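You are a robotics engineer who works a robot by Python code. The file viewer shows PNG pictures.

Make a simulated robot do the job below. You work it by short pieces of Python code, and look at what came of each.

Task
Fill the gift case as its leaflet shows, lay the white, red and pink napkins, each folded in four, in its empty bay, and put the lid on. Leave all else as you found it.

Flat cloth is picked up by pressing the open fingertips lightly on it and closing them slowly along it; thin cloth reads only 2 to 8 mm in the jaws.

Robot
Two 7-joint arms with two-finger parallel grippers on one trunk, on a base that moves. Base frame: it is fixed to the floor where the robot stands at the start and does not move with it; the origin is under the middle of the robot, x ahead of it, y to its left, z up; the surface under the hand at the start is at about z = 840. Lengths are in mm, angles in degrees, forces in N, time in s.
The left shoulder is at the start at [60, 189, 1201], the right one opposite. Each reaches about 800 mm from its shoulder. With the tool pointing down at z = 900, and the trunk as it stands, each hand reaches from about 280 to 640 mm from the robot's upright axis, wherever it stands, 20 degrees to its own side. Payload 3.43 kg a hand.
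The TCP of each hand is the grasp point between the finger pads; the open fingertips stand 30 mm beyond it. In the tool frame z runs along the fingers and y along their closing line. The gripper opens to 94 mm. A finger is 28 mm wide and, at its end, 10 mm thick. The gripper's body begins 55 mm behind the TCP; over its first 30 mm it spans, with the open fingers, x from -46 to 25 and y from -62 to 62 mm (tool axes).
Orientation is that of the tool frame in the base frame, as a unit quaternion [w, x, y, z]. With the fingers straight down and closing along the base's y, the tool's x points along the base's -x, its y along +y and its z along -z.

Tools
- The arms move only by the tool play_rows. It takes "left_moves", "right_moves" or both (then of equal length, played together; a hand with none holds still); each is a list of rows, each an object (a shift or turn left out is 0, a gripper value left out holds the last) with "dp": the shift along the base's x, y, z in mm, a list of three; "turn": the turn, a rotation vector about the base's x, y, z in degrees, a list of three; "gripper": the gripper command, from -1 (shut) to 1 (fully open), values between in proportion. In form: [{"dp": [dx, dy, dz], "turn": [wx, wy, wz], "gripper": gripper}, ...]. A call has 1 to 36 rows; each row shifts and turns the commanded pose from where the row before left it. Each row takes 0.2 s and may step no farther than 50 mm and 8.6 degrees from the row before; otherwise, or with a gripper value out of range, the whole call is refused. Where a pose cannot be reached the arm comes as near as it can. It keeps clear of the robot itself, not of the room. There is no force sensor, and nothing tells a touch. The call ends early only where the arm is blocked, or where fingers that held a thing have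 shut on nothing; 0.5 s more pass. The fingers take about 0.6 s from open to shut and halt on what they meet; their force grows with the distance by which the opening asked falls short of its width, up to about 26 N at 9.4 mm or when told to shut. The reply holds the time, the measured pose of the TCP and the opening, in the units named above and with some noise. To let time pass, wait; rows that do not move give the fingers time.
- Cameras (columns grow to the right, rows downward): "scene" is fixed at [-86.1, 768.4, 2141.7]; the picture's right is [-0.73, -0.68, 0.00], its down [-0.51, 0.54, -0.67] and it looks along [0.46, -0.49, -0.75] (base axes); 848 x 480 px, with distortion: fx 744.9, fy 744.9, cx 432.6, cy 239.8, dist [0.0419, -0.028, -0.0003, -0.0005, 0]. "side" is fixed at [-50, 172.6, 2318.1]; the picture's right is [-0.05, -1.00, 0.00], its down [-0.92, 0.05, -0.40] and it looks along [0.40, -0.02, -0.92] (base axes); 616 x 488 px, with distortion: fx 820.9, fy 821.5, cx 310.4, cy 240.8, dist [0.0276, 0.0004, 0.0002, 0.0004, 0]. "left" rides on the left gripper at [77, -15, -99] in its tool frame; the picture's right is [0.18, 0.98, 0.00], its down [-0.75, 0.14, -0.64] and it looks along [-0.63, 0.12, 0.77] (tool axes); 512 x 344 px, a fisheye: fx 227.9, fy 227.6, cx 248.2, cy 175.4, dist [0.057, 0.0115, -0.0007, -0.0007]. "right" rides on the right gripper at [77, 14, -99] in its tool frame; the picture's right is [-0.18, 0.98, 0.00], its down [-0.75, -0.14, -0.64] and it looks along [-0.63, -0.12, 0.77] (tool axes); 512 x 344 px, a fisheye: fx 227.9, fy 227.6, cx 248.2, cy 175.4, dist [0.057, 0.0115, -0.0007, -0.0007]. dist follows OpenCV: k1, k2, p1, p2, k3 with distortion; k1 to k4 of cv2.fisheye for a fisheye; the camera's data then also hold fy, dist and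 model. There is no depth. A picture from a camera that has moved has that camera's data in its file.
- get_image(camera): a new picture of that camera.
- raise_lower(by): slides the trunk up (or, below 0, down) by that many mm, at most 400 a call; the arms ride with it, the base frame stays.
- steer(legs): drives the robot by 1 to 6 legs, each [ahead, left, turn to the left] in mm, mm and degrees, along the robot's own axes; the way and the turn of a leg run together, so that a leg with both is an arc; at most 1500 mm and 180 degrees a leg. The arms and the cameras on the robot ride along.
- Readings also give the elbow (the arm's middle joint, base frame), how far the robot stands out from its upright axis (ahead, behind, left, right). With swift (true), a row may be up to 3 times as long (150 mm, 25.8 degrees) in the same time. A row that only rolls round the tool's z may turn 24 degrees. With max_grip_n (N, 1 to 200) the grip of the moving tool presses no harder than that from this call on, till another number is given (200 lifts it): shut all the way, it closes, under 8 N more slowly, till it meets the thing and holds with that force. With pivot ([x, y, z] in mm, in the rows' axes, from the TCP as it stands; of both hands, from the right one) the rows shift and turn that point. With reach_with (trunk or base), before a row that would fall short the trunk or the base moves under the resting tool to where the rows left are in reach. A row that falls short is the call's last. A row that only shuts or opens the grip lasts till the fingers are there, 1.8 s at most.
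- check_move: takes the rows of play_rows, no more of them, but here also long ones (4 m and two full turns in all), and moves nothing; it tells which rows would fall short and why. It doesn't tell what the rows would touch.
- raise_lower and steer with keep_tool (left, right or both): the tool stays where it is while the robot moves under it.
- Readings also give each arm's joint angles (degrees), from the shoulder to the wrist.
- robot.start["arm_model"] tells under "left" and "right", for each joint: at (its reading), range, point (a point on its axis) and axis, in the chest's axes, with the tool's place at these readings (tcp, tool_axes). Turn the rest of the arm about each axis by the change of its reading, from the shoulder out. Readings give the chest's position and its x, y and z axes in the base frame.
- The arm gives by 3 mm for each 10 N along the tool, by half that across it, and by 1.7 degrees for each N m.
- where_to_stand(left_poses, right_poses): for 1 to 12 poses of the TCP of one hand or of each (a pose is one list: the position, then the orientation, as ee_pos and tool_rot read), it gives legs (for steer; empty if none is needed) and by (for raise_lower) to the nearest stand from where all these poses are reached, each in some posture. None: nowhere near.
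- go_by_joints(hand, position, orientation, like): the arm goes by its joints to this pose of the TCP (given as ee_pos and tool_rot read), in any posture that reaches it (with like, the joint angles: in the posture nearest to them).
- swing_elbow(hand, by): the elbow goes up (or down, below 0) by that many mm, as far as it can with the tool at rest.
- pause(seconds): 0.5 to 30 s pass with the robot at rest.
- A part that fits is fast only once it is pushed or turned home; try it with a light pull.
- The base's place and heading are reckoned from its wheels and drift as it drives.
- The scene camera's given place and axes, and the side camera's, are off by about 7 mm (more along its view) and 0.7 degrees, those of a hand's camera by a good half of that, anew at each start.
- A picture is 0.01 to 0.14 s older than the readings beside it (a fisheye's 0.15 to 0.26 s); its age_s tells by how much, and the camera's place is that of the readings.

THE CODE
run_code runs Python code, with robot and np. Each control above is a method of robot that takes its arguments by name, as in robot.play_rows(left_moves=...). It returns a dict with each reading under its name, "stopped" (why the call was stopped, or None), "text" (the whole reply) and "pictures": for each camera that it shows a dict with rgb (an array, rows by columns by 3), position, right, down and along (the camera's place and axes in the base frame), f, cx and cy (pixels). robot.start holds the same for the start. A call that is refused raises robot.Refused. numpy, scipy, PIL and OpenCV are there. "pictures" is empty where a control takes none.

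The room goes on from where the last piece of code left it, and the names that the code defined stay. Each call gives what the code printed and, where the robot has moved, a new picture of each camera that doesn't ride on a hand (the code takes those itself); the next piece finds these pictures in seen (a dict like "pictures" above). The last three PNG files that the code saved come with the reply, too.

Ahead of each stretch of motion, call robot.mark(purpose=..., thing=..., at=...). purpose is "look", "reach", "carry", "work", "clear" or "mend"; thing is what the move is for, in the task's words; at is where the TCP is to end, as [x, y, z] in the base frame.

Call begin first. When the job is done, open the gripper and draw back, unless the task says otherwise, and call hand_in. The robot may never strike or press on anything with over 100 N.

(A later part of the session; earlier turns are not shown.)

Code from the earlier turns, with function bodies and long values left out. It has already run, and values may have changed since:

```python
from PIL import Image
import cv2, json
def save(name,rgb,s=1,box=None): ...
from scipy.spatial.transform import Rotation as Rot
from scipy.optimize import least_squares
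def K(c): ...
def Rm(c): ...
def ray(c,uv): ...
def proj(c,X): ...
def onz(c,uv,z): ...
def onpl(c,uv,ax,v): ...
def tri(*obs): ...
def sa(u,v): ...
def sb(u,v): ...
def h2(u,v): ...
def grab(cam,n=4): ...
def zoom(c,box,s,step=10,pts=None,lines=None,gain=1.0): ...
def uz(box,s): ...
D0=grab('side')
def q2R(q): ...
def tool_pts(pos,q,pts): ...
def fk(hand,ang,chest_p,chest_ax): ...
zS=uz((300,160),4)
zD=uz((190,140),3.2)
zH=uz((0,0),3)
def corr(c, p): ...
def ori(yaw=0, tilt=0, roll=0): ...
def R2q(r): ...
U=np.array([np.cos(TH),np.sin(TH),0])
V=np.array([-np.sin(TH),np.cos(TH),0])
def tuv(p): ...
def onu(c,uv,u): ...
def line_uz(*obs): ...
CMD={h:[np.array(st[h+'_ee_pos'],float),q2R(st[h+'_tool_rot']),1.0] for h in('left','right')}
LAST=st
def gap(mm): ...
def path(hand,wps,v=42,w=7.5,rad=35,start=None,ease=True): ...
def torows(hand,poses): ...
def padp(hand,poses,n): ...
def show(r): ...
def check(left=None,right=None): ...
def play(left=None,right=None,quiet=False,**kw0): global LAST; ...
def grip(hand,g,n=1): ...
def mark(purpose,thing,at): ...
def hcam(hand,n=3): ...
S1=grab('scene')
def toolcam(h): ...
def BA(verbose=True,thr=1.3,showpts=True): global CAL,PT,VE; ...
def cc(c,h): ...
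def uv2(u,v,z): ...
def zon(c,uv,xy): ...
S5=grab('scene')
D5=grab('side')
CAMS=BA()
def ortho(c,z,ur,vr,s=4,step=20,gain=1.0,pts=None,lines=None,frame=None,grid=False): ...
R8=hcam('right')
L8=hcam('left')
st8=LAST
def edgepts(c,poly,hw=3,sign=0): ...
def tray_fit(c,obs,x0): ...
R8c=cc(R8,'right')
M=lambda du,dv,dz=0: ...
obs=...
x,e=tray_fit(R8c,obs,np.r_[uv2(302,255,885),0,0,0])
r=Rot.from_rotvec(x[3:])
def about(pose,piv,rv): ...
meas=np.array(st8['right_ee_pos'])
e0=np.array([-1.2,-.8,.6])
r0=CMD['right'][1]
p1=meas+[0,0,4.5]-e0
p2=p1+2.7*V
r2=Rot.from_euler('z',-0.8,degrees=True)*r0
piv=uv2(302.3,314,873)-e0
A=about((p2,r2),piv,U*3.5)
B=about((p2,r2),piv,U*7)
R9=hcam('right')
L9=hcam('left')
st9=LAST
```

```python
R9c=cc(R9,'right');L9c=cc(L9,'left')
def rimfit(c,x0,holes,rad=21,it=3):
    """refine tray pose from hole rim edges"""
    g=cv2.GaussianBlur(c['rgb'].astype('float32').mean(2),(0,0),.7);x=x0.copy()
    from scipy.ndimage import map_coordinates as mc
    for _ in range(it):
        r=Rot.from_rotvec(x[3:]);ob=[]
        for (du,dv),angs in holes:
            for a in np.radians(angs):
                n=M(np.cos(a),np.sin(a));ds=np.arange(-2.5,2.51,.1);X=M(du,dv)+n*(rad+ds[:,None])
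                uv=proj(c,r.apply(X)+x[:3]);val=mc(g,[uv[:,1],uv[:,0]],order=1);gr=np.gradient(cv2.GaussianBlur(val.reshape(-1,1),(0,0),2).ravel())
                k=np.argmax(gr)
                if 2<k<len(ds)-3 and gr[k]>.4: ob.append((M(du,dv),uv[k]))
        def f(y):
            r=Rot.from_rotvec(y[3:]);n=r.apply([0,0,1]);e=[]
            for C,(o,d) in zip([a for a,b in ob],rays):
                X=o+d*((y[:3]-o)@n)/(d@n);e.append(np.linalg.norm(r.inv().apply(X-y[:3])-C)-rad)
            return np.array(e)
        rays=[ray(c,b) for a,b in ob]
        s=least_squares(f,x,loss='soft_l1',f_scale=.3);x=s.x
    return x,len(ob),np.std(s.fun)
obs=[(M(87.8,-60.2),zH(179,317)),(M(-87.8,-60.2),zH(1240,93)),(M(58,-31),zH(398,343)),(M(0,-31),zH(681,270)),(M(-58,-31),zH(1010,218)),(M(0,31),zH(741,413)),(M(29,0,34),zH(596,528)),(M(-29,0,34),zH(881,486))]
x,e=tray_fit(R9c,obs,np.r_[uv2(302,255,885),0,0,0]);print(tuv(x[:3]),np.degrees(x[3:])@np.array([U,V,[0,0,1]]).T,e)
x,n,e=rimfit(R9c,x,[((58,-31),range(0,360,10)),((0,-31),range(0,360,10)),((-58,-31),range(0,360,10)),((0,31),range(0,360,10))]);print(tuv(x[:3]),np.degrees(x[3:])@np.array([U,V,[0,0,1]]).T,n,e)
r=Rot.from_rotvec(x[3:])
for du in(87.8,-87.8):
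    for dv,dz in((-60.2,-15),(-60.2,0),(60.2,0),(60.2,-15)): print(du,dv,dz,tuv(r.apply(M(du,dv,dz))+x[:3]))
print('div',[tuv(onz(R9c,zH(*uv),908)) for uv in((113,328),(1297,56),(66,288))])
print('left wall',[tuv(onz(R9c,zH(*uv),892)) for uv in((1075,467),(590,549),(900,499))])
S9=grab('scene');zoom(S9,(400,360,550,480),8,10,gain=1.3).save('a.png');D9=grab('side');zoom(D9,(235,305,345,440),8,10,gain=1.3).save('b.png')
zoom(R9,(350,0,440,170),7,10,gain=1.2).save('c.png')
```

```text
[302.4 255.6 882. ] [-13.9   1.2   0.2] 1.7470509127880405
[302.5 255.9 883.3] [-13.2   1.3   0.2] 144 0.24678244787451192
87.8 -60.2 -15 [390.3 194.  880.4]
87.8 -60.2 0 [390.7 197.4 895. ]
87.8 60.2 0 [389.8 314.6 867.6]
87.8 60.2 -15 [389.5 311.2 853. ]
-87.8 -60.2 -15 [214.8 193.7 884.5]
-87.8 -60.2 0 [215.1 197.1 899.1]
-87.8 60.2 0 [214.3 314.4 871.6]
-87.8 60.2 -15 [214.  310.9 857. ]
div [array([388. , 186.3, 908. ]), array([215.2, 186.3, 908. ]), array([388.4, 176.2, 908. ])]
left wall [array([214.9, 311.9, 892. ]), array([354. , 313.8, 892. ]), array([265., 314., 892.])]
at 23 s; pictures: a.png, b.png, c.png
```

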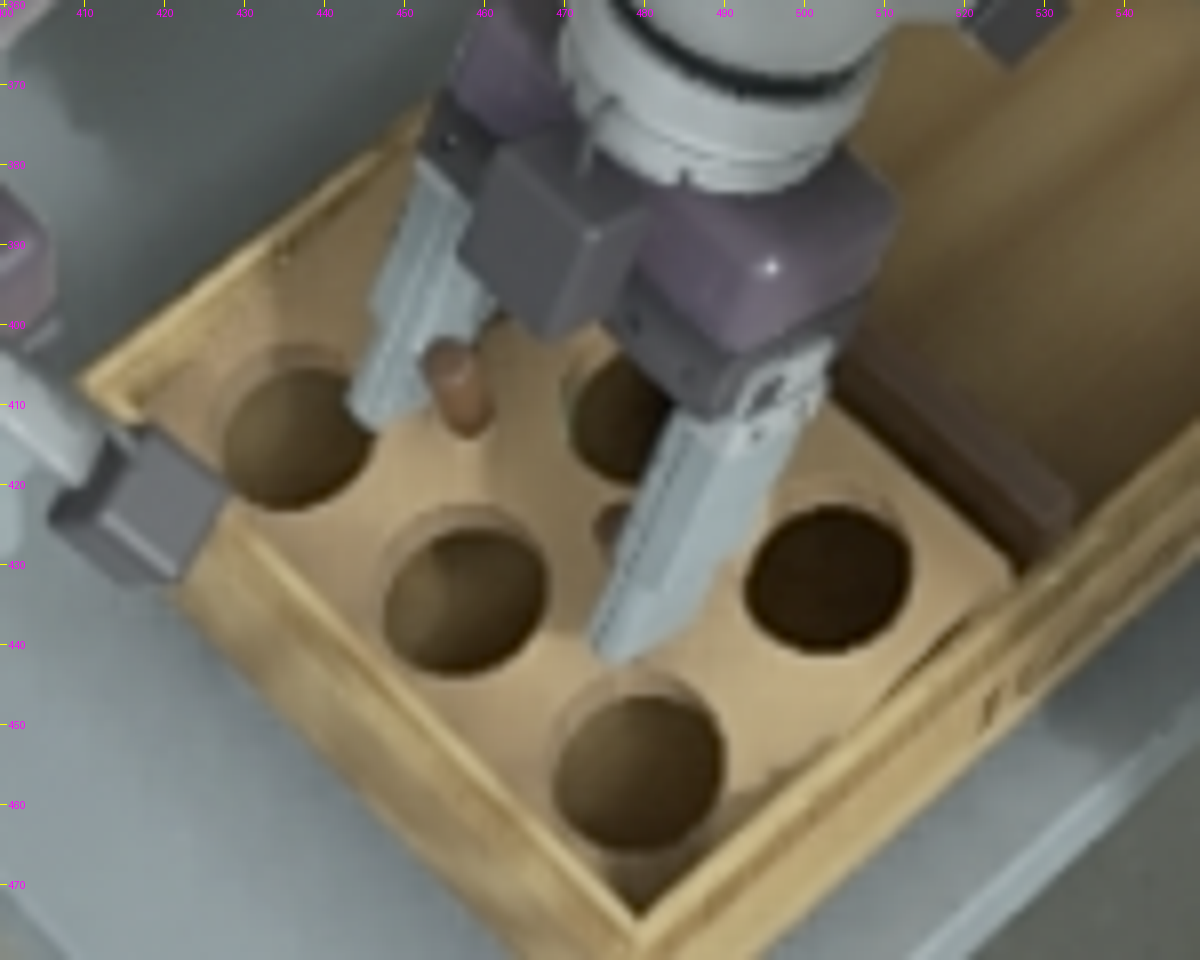

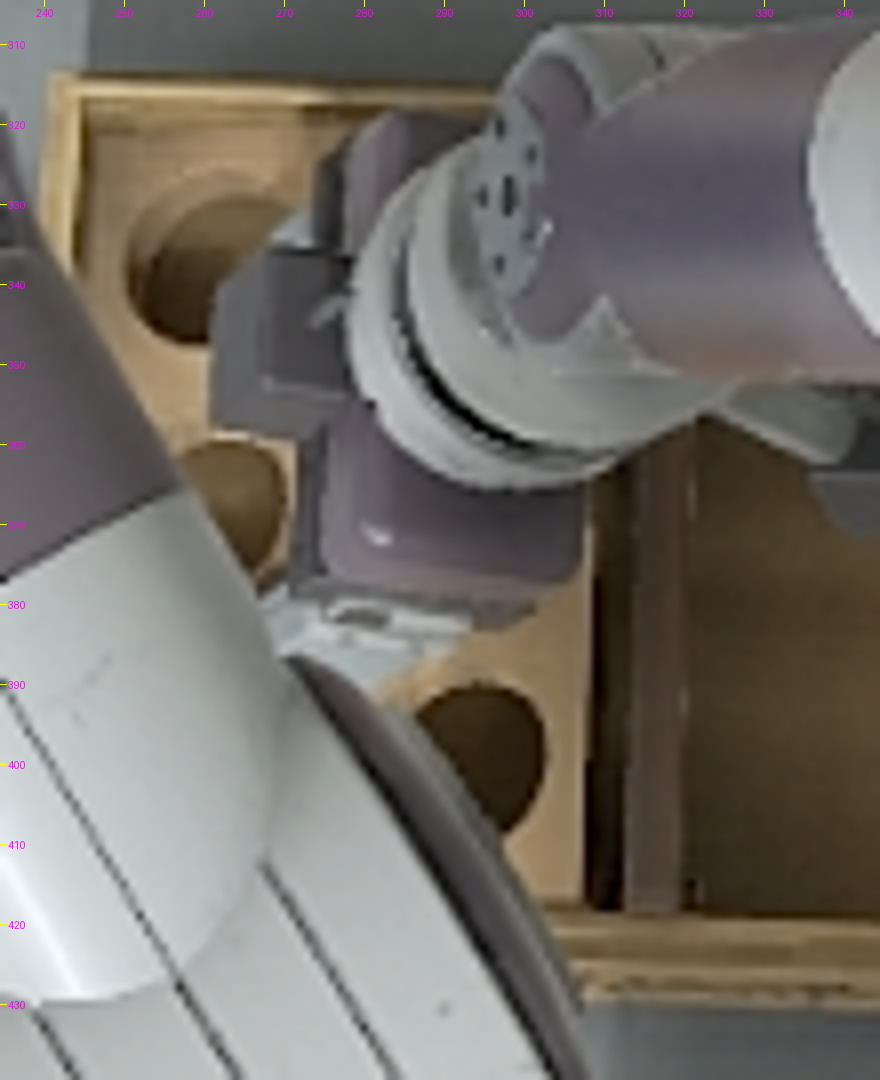

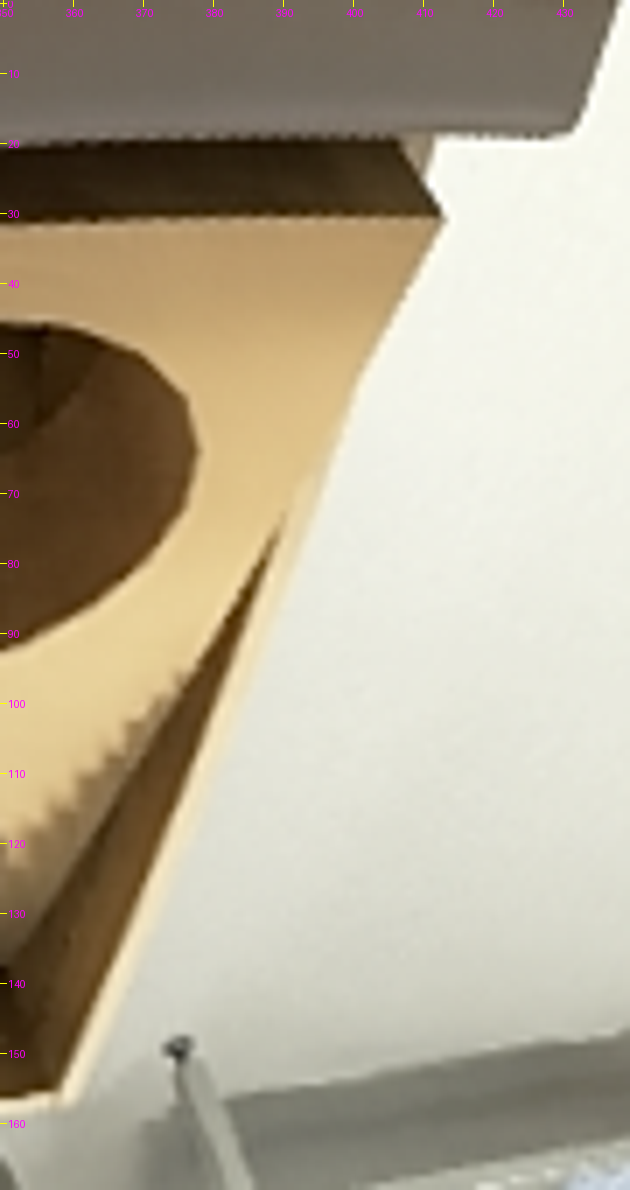

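```python
from scipy.ndimage import map_coordinates as mc
def prof(c,p0,p1,n=200,w=0):
    g=c['rgb'].astype(float).mean(2);t=np.linspace(0,1,n)[:,None];P_=np.array(p0)*(1-t)+np.array(p1)*t
    d=np.array(p1,float)-p0;nn=np.array([-d[1],d[0]])/np.linalg.norm(d)
    return np.mean([mc(g,[(P_+k*nn)[:,1],(P_+k*nn)[:,0]],order=3) for k in range(-w,w+1)],0)
def sideby(*ims):
    W=sum(i.width for i in ims);H=max(i.height for i in ims);o=Image.new('RGB',(W,H));x=0
    for i in ims:o.paste(i,(x,0));x+=i.width
    return o
sideby(*[zoom(c,(298,400,330,432),14,5,gain=1.8) for c in(D0,D5,D9)]).save('a.png')
sideby(*[zoom(c,(410,408,440,438),14,5,gain=1.5) for c in(D0,D5,D9)]).save('b.png')
sideby(*[zoom(c,(508,415,540,447),14,5,gain=1.8) for c in(S1,S5,S9)]).save('c.png')
```

```text
at 23 s; pictures: a.png, b.png, c.png
```

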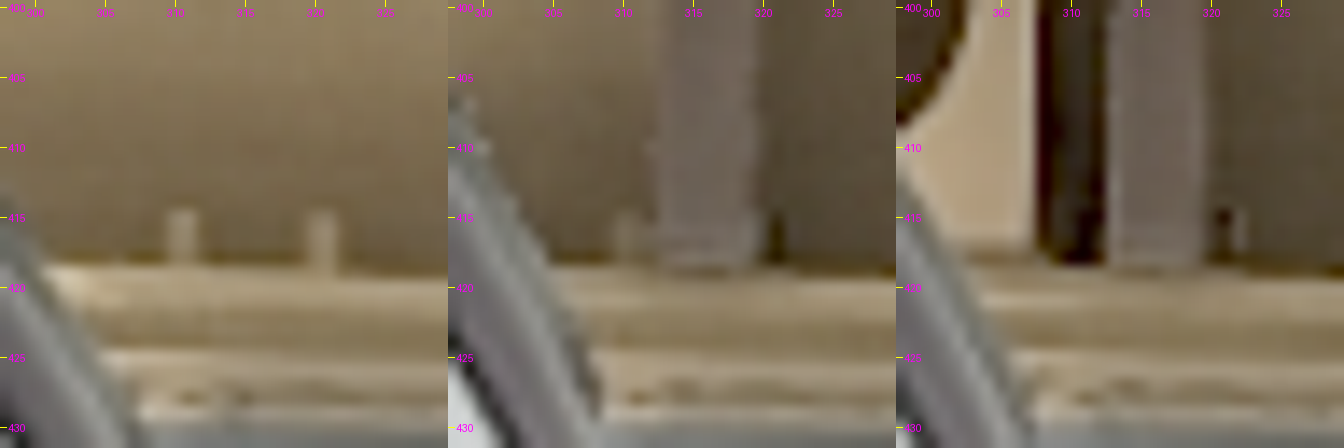

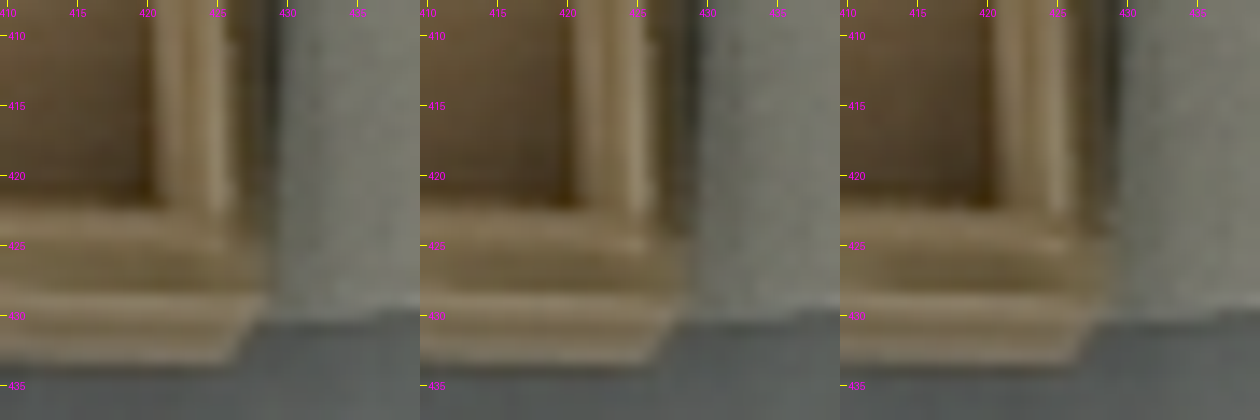

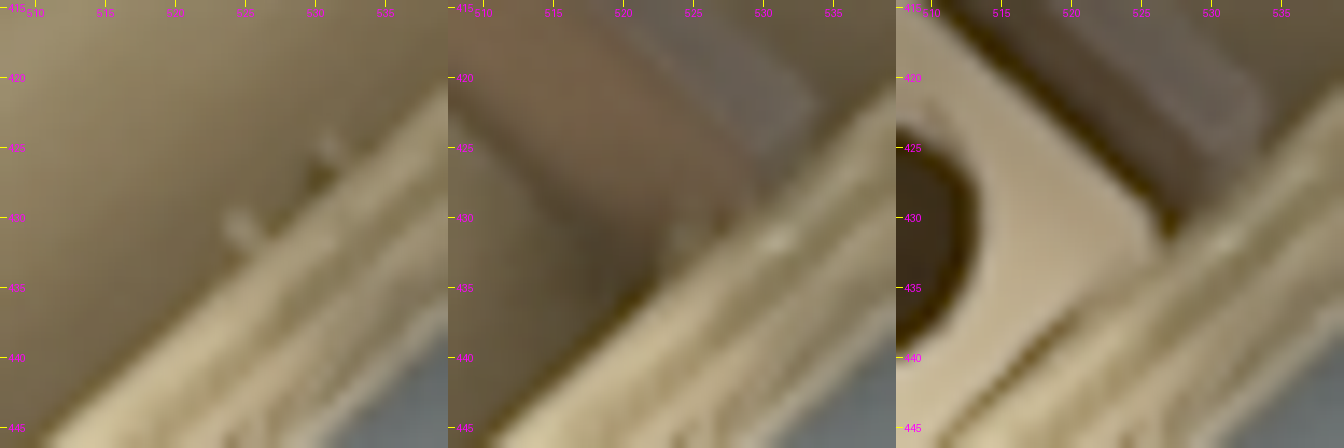

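```python
Dc=CAMS['D']
print(tuv(onz(Dc,(309.4,416),884)),tuv(onz(Dc,(237.8,416.5),893)),tuv(onz(Dc,(307.5,416),899.5)))
meas=np.array(st9['right_ee_pos'])
r2=Rot.from_rotvec(np.radians(-0.6*V))*CMD['right'][1]
p1=meas+[0,0,6]-e0
p2=p1+2.3*V
mark('mend','tray',p2-[0,0,12])
play(None,[(p1,r2,-1),(p1+1.2*V,r2,-1),(p2,r2,-1),(p2,r2,-1)],quiet=False)
Rx=cc(hcam('right'),'right');Dx=grab('side')
x0=x.copy();x0[:3]+=np.array(LAST['right_ee_pos'])-meas
x,n,e=rimfit(Rx,x0,[((58,-31),range(0,360,10)),((0,-31),range(0,360,10)),((-58,-31),range(0,360,10)),((0,31),range(0,360,10))]);print(tuv(x[:3]),np.degrees(x[3:])@np.array([U,V,[0,0,1]]).T,n,e)
r=Rot.from_rotvec(x[3:])
for du in(87.8,-87.8):
    for dv,dz in((-60.2,-15),(60.2,0),(60.2,-15)): print(du,dv,dz,tuv(r.apply(M(du,dv,dz))+x[:3]))
sideby(*[zoom(c,(298,400,330,432),14,5,gain=1.8) for c in(D0,D9,Dx)]).save('a.png')
zoom(Rx,(0,0,512,344),2,20).save('b.png')
```

```text
[223.1 191.9 884. ] [216.7 314.7 893. ] [219.9 194.9 899.5]
left [ 399.3  384.5 1000.8] err [-0.7 -0.5  0.8] [ 0.3 -0.   0. ] gap 60.8 J [29.8, 28.6, 20.3, 99.9, -0.5, 31.0, -34.6] elb [250.2, 297.1, 1421.1]
right [324.6 227.5 924.1] err [-0.6 -1.6 -0.1] [-0.   0.1 -0. ] gap 70.1 J [-53.2, 39.8, 33.7, 78.2, 50.8, 13.8, -79.0] elb [218.0, 21.8, 1337.0]
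t 24.0 chest [1.7, 1.9, 1202.3] stopped None
[303.8 257.3 888.8] [-13.3  -0.1  -0.1] 144 0.23902747182560619
87.8 -60.2 -15 [391.5 195.  888.2]
87.8 60.2 0 [391.7 315.7 875.1]
87.8 60.2 -15 [391.8 312.2 860.5]
-87.8 -60.2 -15 [215.9 195.4 887.8]
-87.8 60.2 0 [216.1 316.  874.7]
-87.8 60.2 -15 [216.2 312.6 860.1]
at 24 s; pictures: scene, side, a.png, b.png
```

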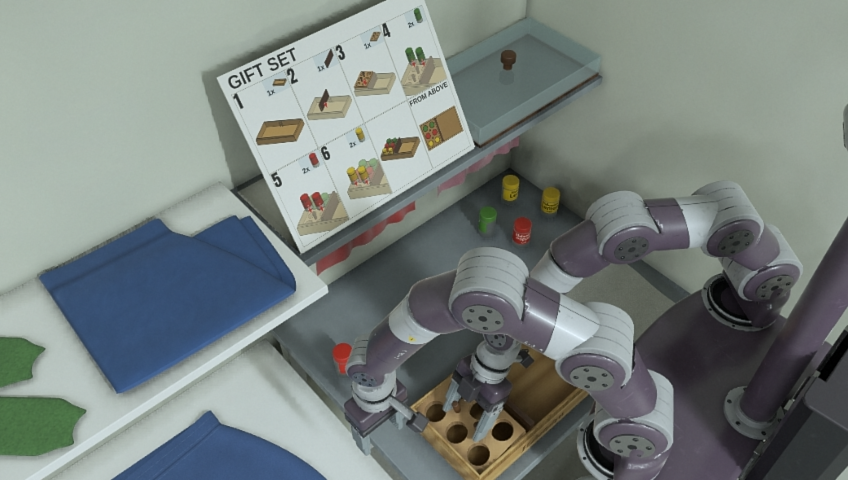

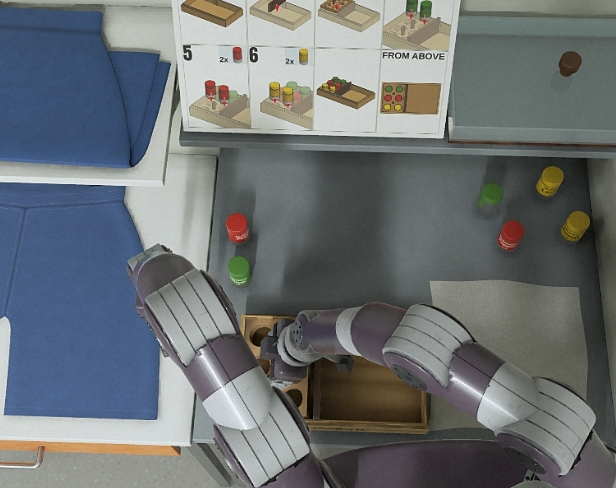

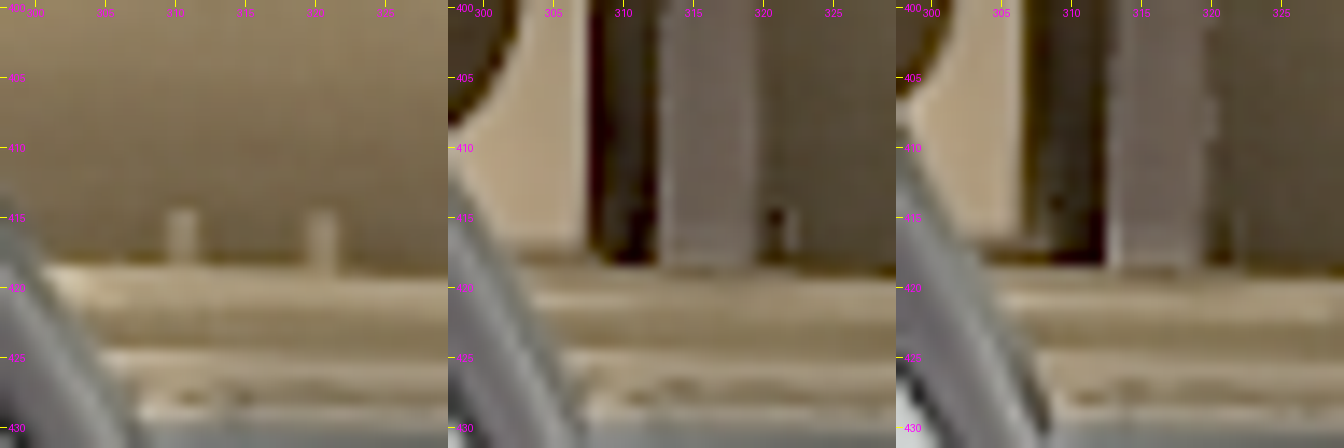

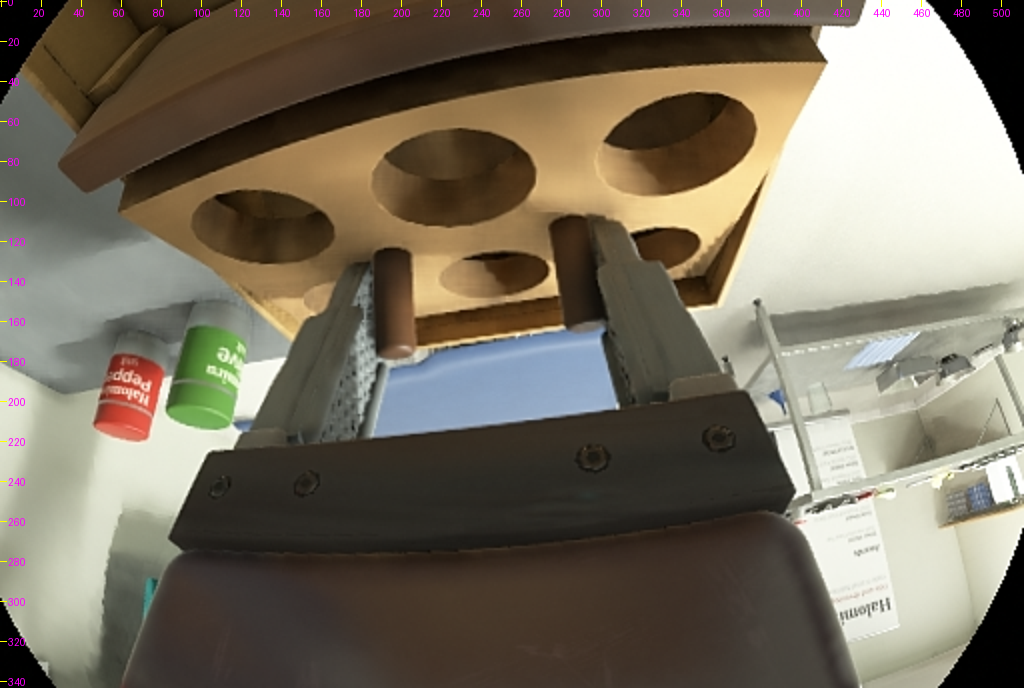

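```python
def trayrep(x0):
    Rx=cc(hcam('right'),'right')
    x,n,e=rimfit(Rx,x0,[((58,-31),range(0,360,10)),((0,-31),range(0,360,10)),((-58,-31),range(0,360,10)),((0,31),range(0,360,10))],it=4);print(tuv(x[:3]),np.degrees(x[3:])@np.array([U,V,[0,0,1]]).T,n,e)
    r=Rot.from_rotvec(x[3:])
    for du in(87.8,-87.8):
        print([tuv(r.apply(M(du,dv,dz))+x[:3]) for dv,dz in((-60.2,-15),(60.2,0),(60.2,-15))])
    return x,Rx
m0=np.array(LAST['right_ee_pos']);p=CMD['right'][0]
mark('carry','tray',p-[0,0,26]-6*V)
play(None,path('right',[(p-[0,0,13],)],v=6))
x0=x.copy();x0[:3]+=np.array(LAST['right_ee_pos'])-m0
x,Rx=trayrep(x0);zoom(Rx,(0,0,512,344),2,20).save('b.png')
```

```text
left [ 399.   384.4 1001. ] err [-1.  -0.6  1. ] [ 0.3 -0.   0. ] gap 60.8 J [29.8, 28.6, 20.3, 99.9, -0.5, 31.0, -34.7] elb [250.2, 297.1, 1421.1]
right [324.6 227.4 912.3] err [-0.6 -1.7  1.1] [ 0.1  0.  -0.1] gap 69.9 J [-53.1, 40.7, 35.9, 75.6, 53.1, 13.5, -81.4] elb [220.0, 24.1, 1326.2]
t 25.1 chest [1.5, 1.6, 1202.3] stopped None
[304.  257.4 876.8] [-13.4  -0.   -0.1] 144 0.3298005505485883
[array([391.8, 195.3, 876.2]), array([391.9, 315.9, 862.9]), array([391.9, 312.4, 848.3])]
[array([216.2, 195.4, 876.1]), array([216.3, 316. , 862.9]), array([216.3, 312.6, 848.3])]
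at 25 s; pictures: scene, side, b.png
```

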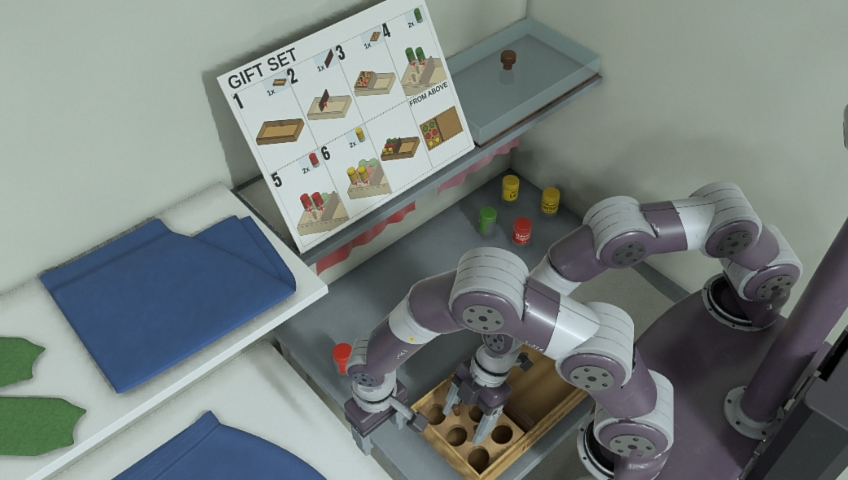

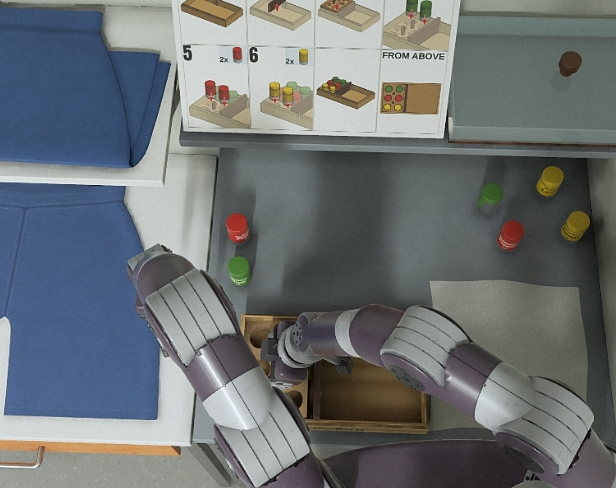

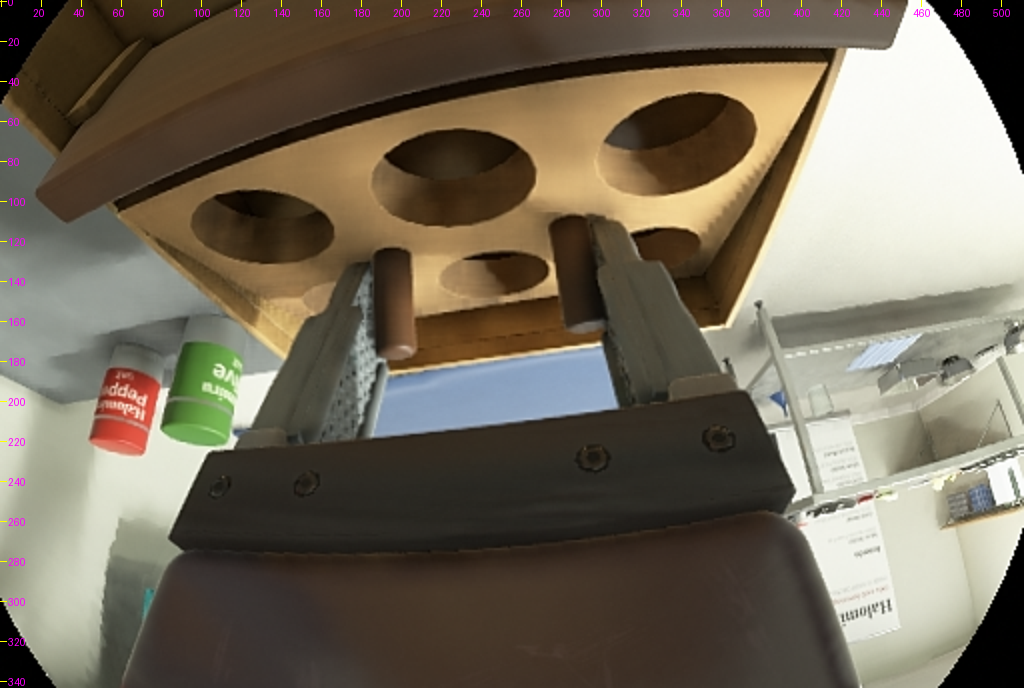

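```python
m0=np.array(LAST['right_ee_pos']);p=CMD['right'][0]
play(None,path('right',[(p-[0,0,14.5]-7*V,)],v=5))
x0=np.r_[uv2(304,255,863),0,0,0]
Rx=cc(hcam('right'),'right');zoom(Rx,(0,0,512,344),3,20).save('b.png')
x,Rx=trayrep(x0)
```

```text
left [ 398.9  384.5 1000.9] err [-1.1 -0.5  0.9] [ 0.3 -0.   0. ] gap 60.8 J [29.8, 28.7, 20.2, 99.8, -0.5, 31.0, -34.7] elb [250.1, 296.8, 1419.9]
right [323.9 222.1 899.8] err [-0.7 -0.   3.1] [ 0.6  0.2 -0.2] gap 70.1 J [-52.6, 39.7, 41.5, 71.9, 57.7, 13.4, -86.4] elb [219.8, 20.1, 1315.1]
t 26.3 chest [1.2, 1.4, 1202.5] stopped None
[303.7 255.  864. ] [-2.2 -0.1  0.2] 101 0.31474811895187943
[array([391.7, 194.6, 851.5]), array([391.2, 315.5, 861.8]), array([391.2, 314.9, 846.8])]
[array([216.1, 193.9, 851.2]), array([215.6, 314.8, 861.5]), array([215.6, 314.2, 846.6])]
at 26 s; pictures: scene, side, b.png
```

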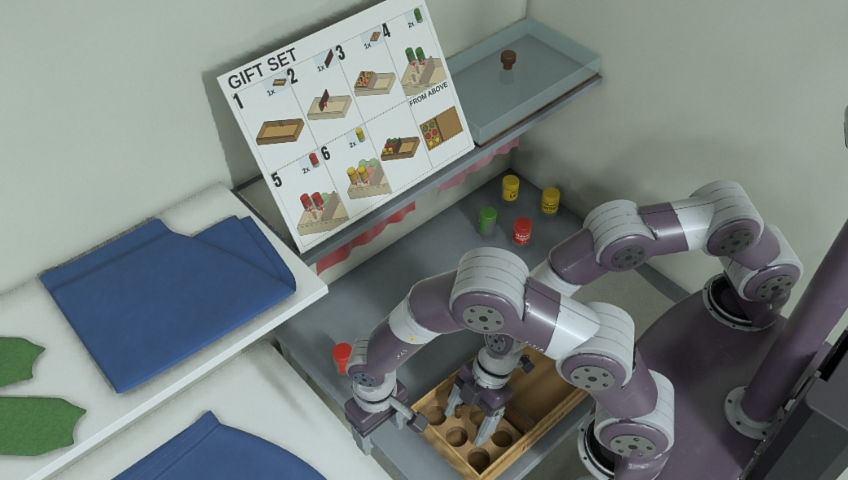

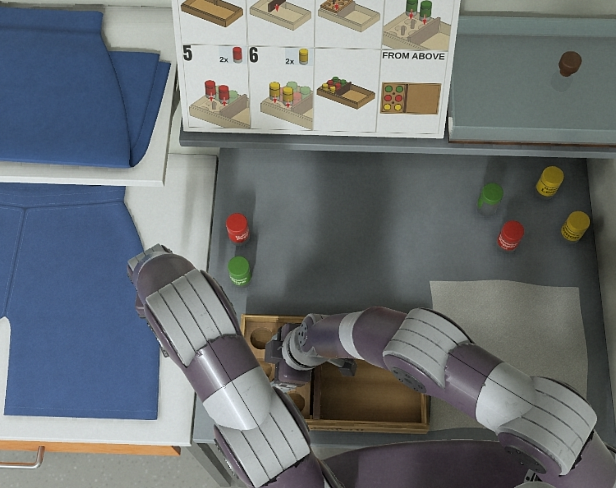

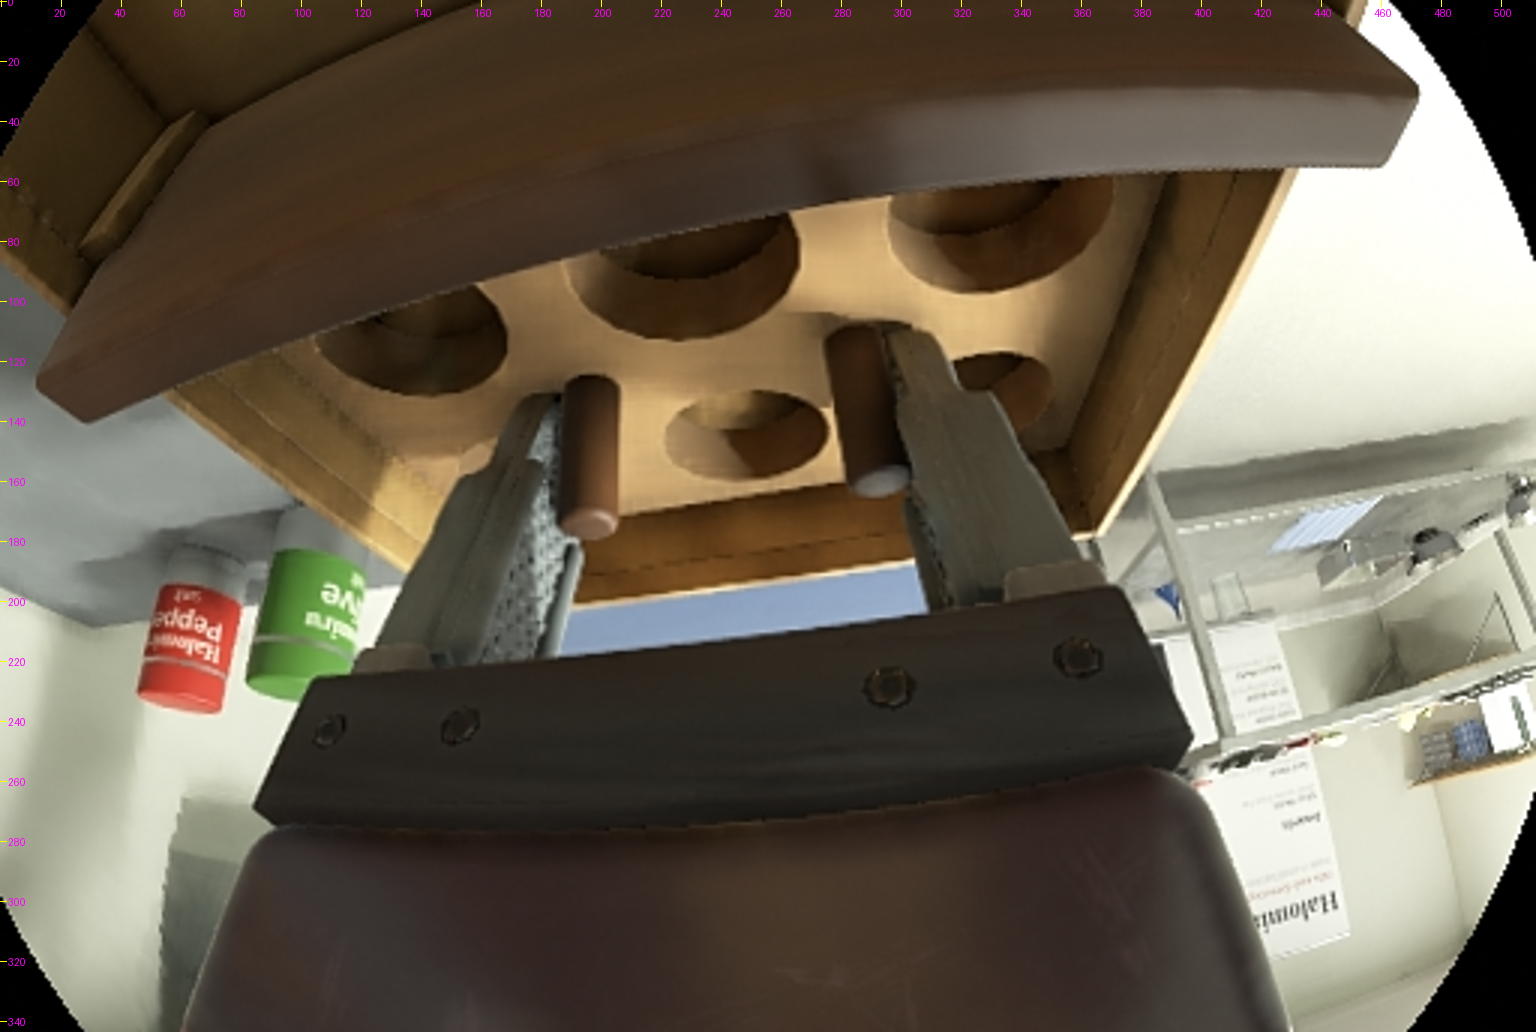

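```python
a=ortho(CAMS['L2'],907.5,(545,610),(310,375),7,10);b=ortho(CAMS['L1'],908,(455,520),(300,365),7,10);c_=ortho(CAMS['L2'],840,(545,610),(310,375),7,10,gain=1.5)
sideby(a,b,c_).save('a.png')
Dn=CAMS['D']|{'rgb':D9['rgb']}
ortho(Dn,907,(540,730),(-340,-100),5,10).save('b.png')
print([tuv(onz(CAMS['D'],uv,840)) for uv in (zD(1267,60),zD(1336,725))],tuv(onz(CAMS['S'],zS(838,35),840)),[tuv(onz(CAMS['R0'],zH(*uv),840)) for uv in((235,630),(0,250))],[tuv(onz(CAMS['R5'],zH(*uv),840)) for uv in((0,420),(220,590),(520,600),(975,546),(1385,486))])
```

```text
[array([ 769.9, -348.1,  840. ]), array([ 340. , -343.7,  840. ])] [ 773.6 -341.3  840. ] [array([ 603.5, -343.4,  840. ]), array([ 334. , -340.8,  840. ])] [array([ 555.8, -346.3,  840. ]), array([ 723.7, -337.7,  840. ]), array([ 774.2, -141.7,  840. ]), array([777.8, 113.5, 840. ]), array([780.1, 396.2, 840. ])]
at 26 s; pictures: a.png, b.png
```

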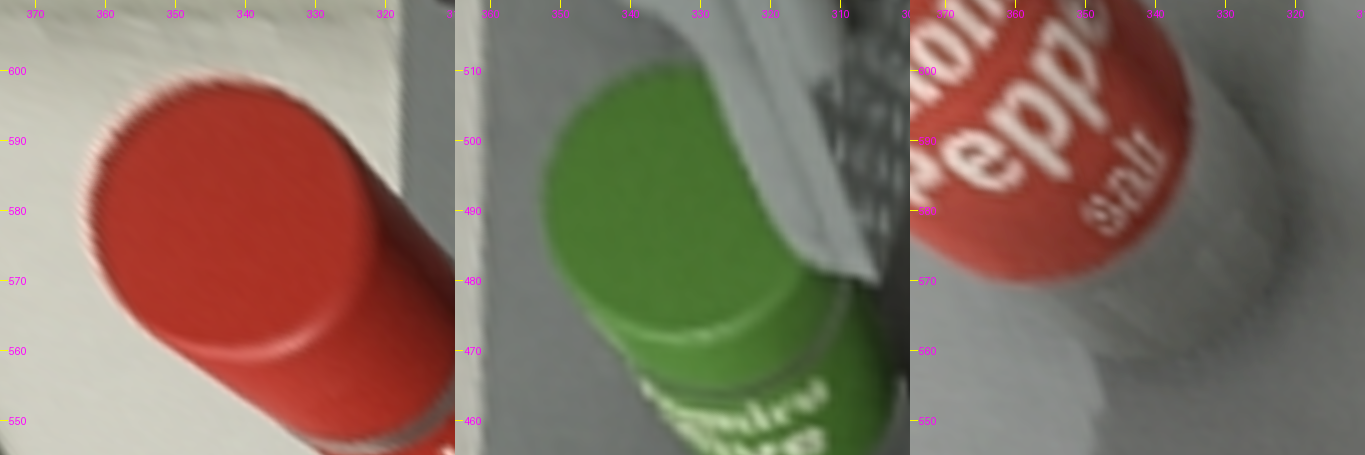

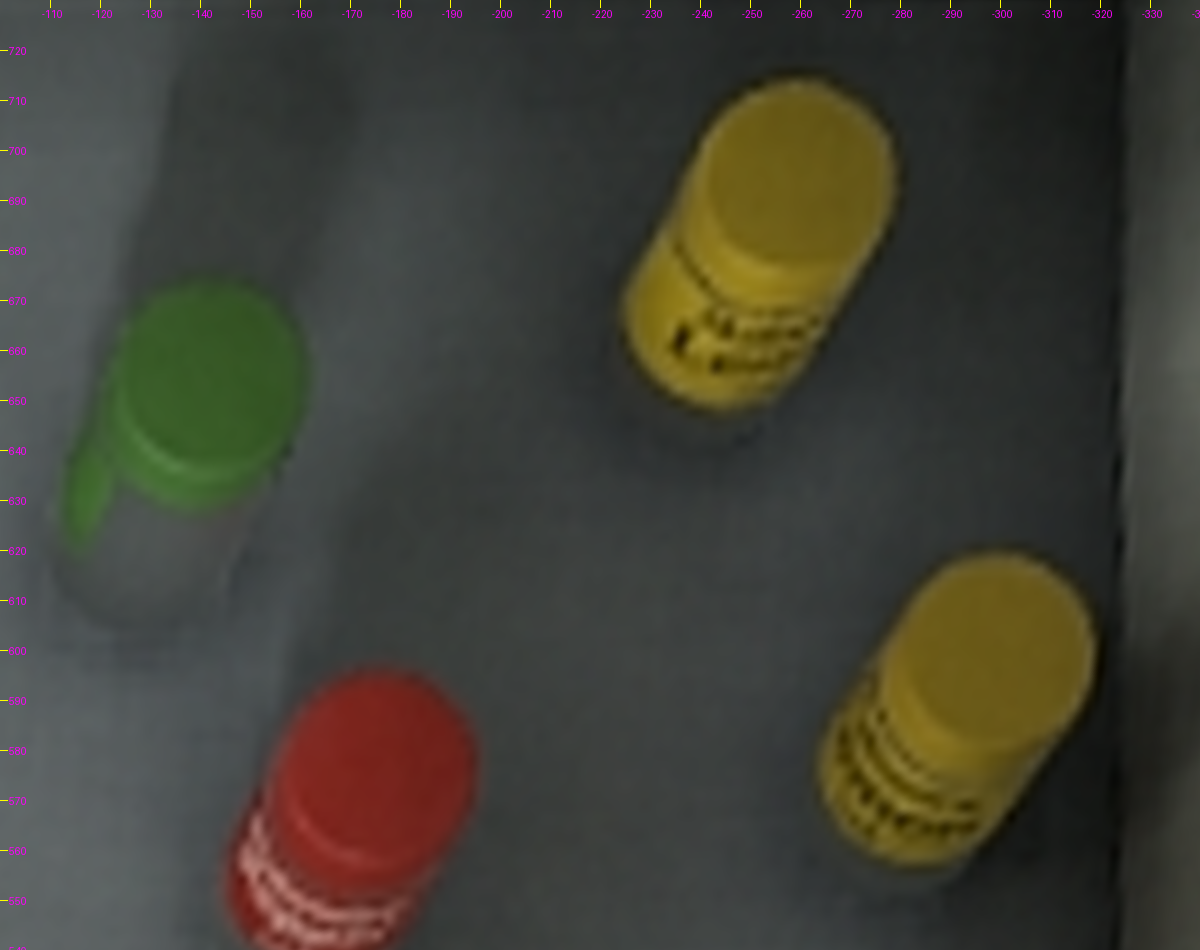

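```python
JT=908.5
def jar_tcp(top,rot,tilt):
    D={0:18,20:16,35:15}.get(tilt,16);x0={0:0,20:3,35:4.5}.get(tilt,3);t=np.radians(tilt)
    loc=np.array([x0-D*np.sin(t),0,30-D*np.cos(t)])
    return np.array(top,float)-rot.apply(loc)
OFF={'left':np.array([1.5,-.7,.7])+[1,.8,-1.2],'right':np.array([-1,3.5,-1.6])+[.6,.7,-.8]}  # command = true + OFF
mark('clear','tray',CMD['right'][0]+[0,0,70])
play(None,grip('right',gap(86)),quiet=True)
rR=ori(-5.3,20);gR=jar_tcp([639.6,-201.7,JT],rR,20)+OFF['right']
rL=ori(-5.3);gL=jar_tcp([517.8,285.2,JT],rL,0)+OFF['left']
print(gL,gR)
p=CMD['right'][0]
pr_=path('right',[(p+[0,-12,70],ori(80,20)),([470,-20,990],ori(30,20),gap(64)),(gR+[-35,3,52],rR)],v=44,w=8)
pl_=padp('left',[],3)+path('left',[(gL+[-25,20,60],),(gL+[0,0,32],),(gL,)],v=26,rad=20)
print(len(pl_),len(pr_),check(pl_,pr_))
mark('reach','green jar',gL)
play(pl_,pr_)
La=hcam('left');Ra=hcam('right');Sa=grab('scene');Da=grab('side')
zoom(La,(0,0,512,344),2,20).save('a.png');zoom(Ra,(0,0,512,344),2,20).save('b.png')
ortho(CAMS['S']|{'rgb':Sa['rgb']},863,(200,420),(160,340),5,10).save('c.png')
```

```text
[520.3 285.3 920. ] [ 631.8 -196.8  919.3]
12 14 every row is in reach
left [519.3 284.  921.4] err [-1.  -1.3  1.4] [ 0.2 -0.1  0. ] gap 60.8 J [11.7, 50.9, 16.9, 77.6, -0.2, 34.3, -16.8] elb [337.1, 245.9, 1330.9]
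right [ 595.8 -195.4  972.3] err [-1.  -1.6  1. ] [-0.   0.1  0.2] gap 65.4 J [0.1, 54.2, -1.6, 91.3, -5.9, 16.3, 10.4] elb [335.9, -189.0, 1365.0]
t 30.2 chest [3.2, 0.3, 1202.7] stopped None
at 30 s; pictures: scene, side, a.png, b.png, c.png
```

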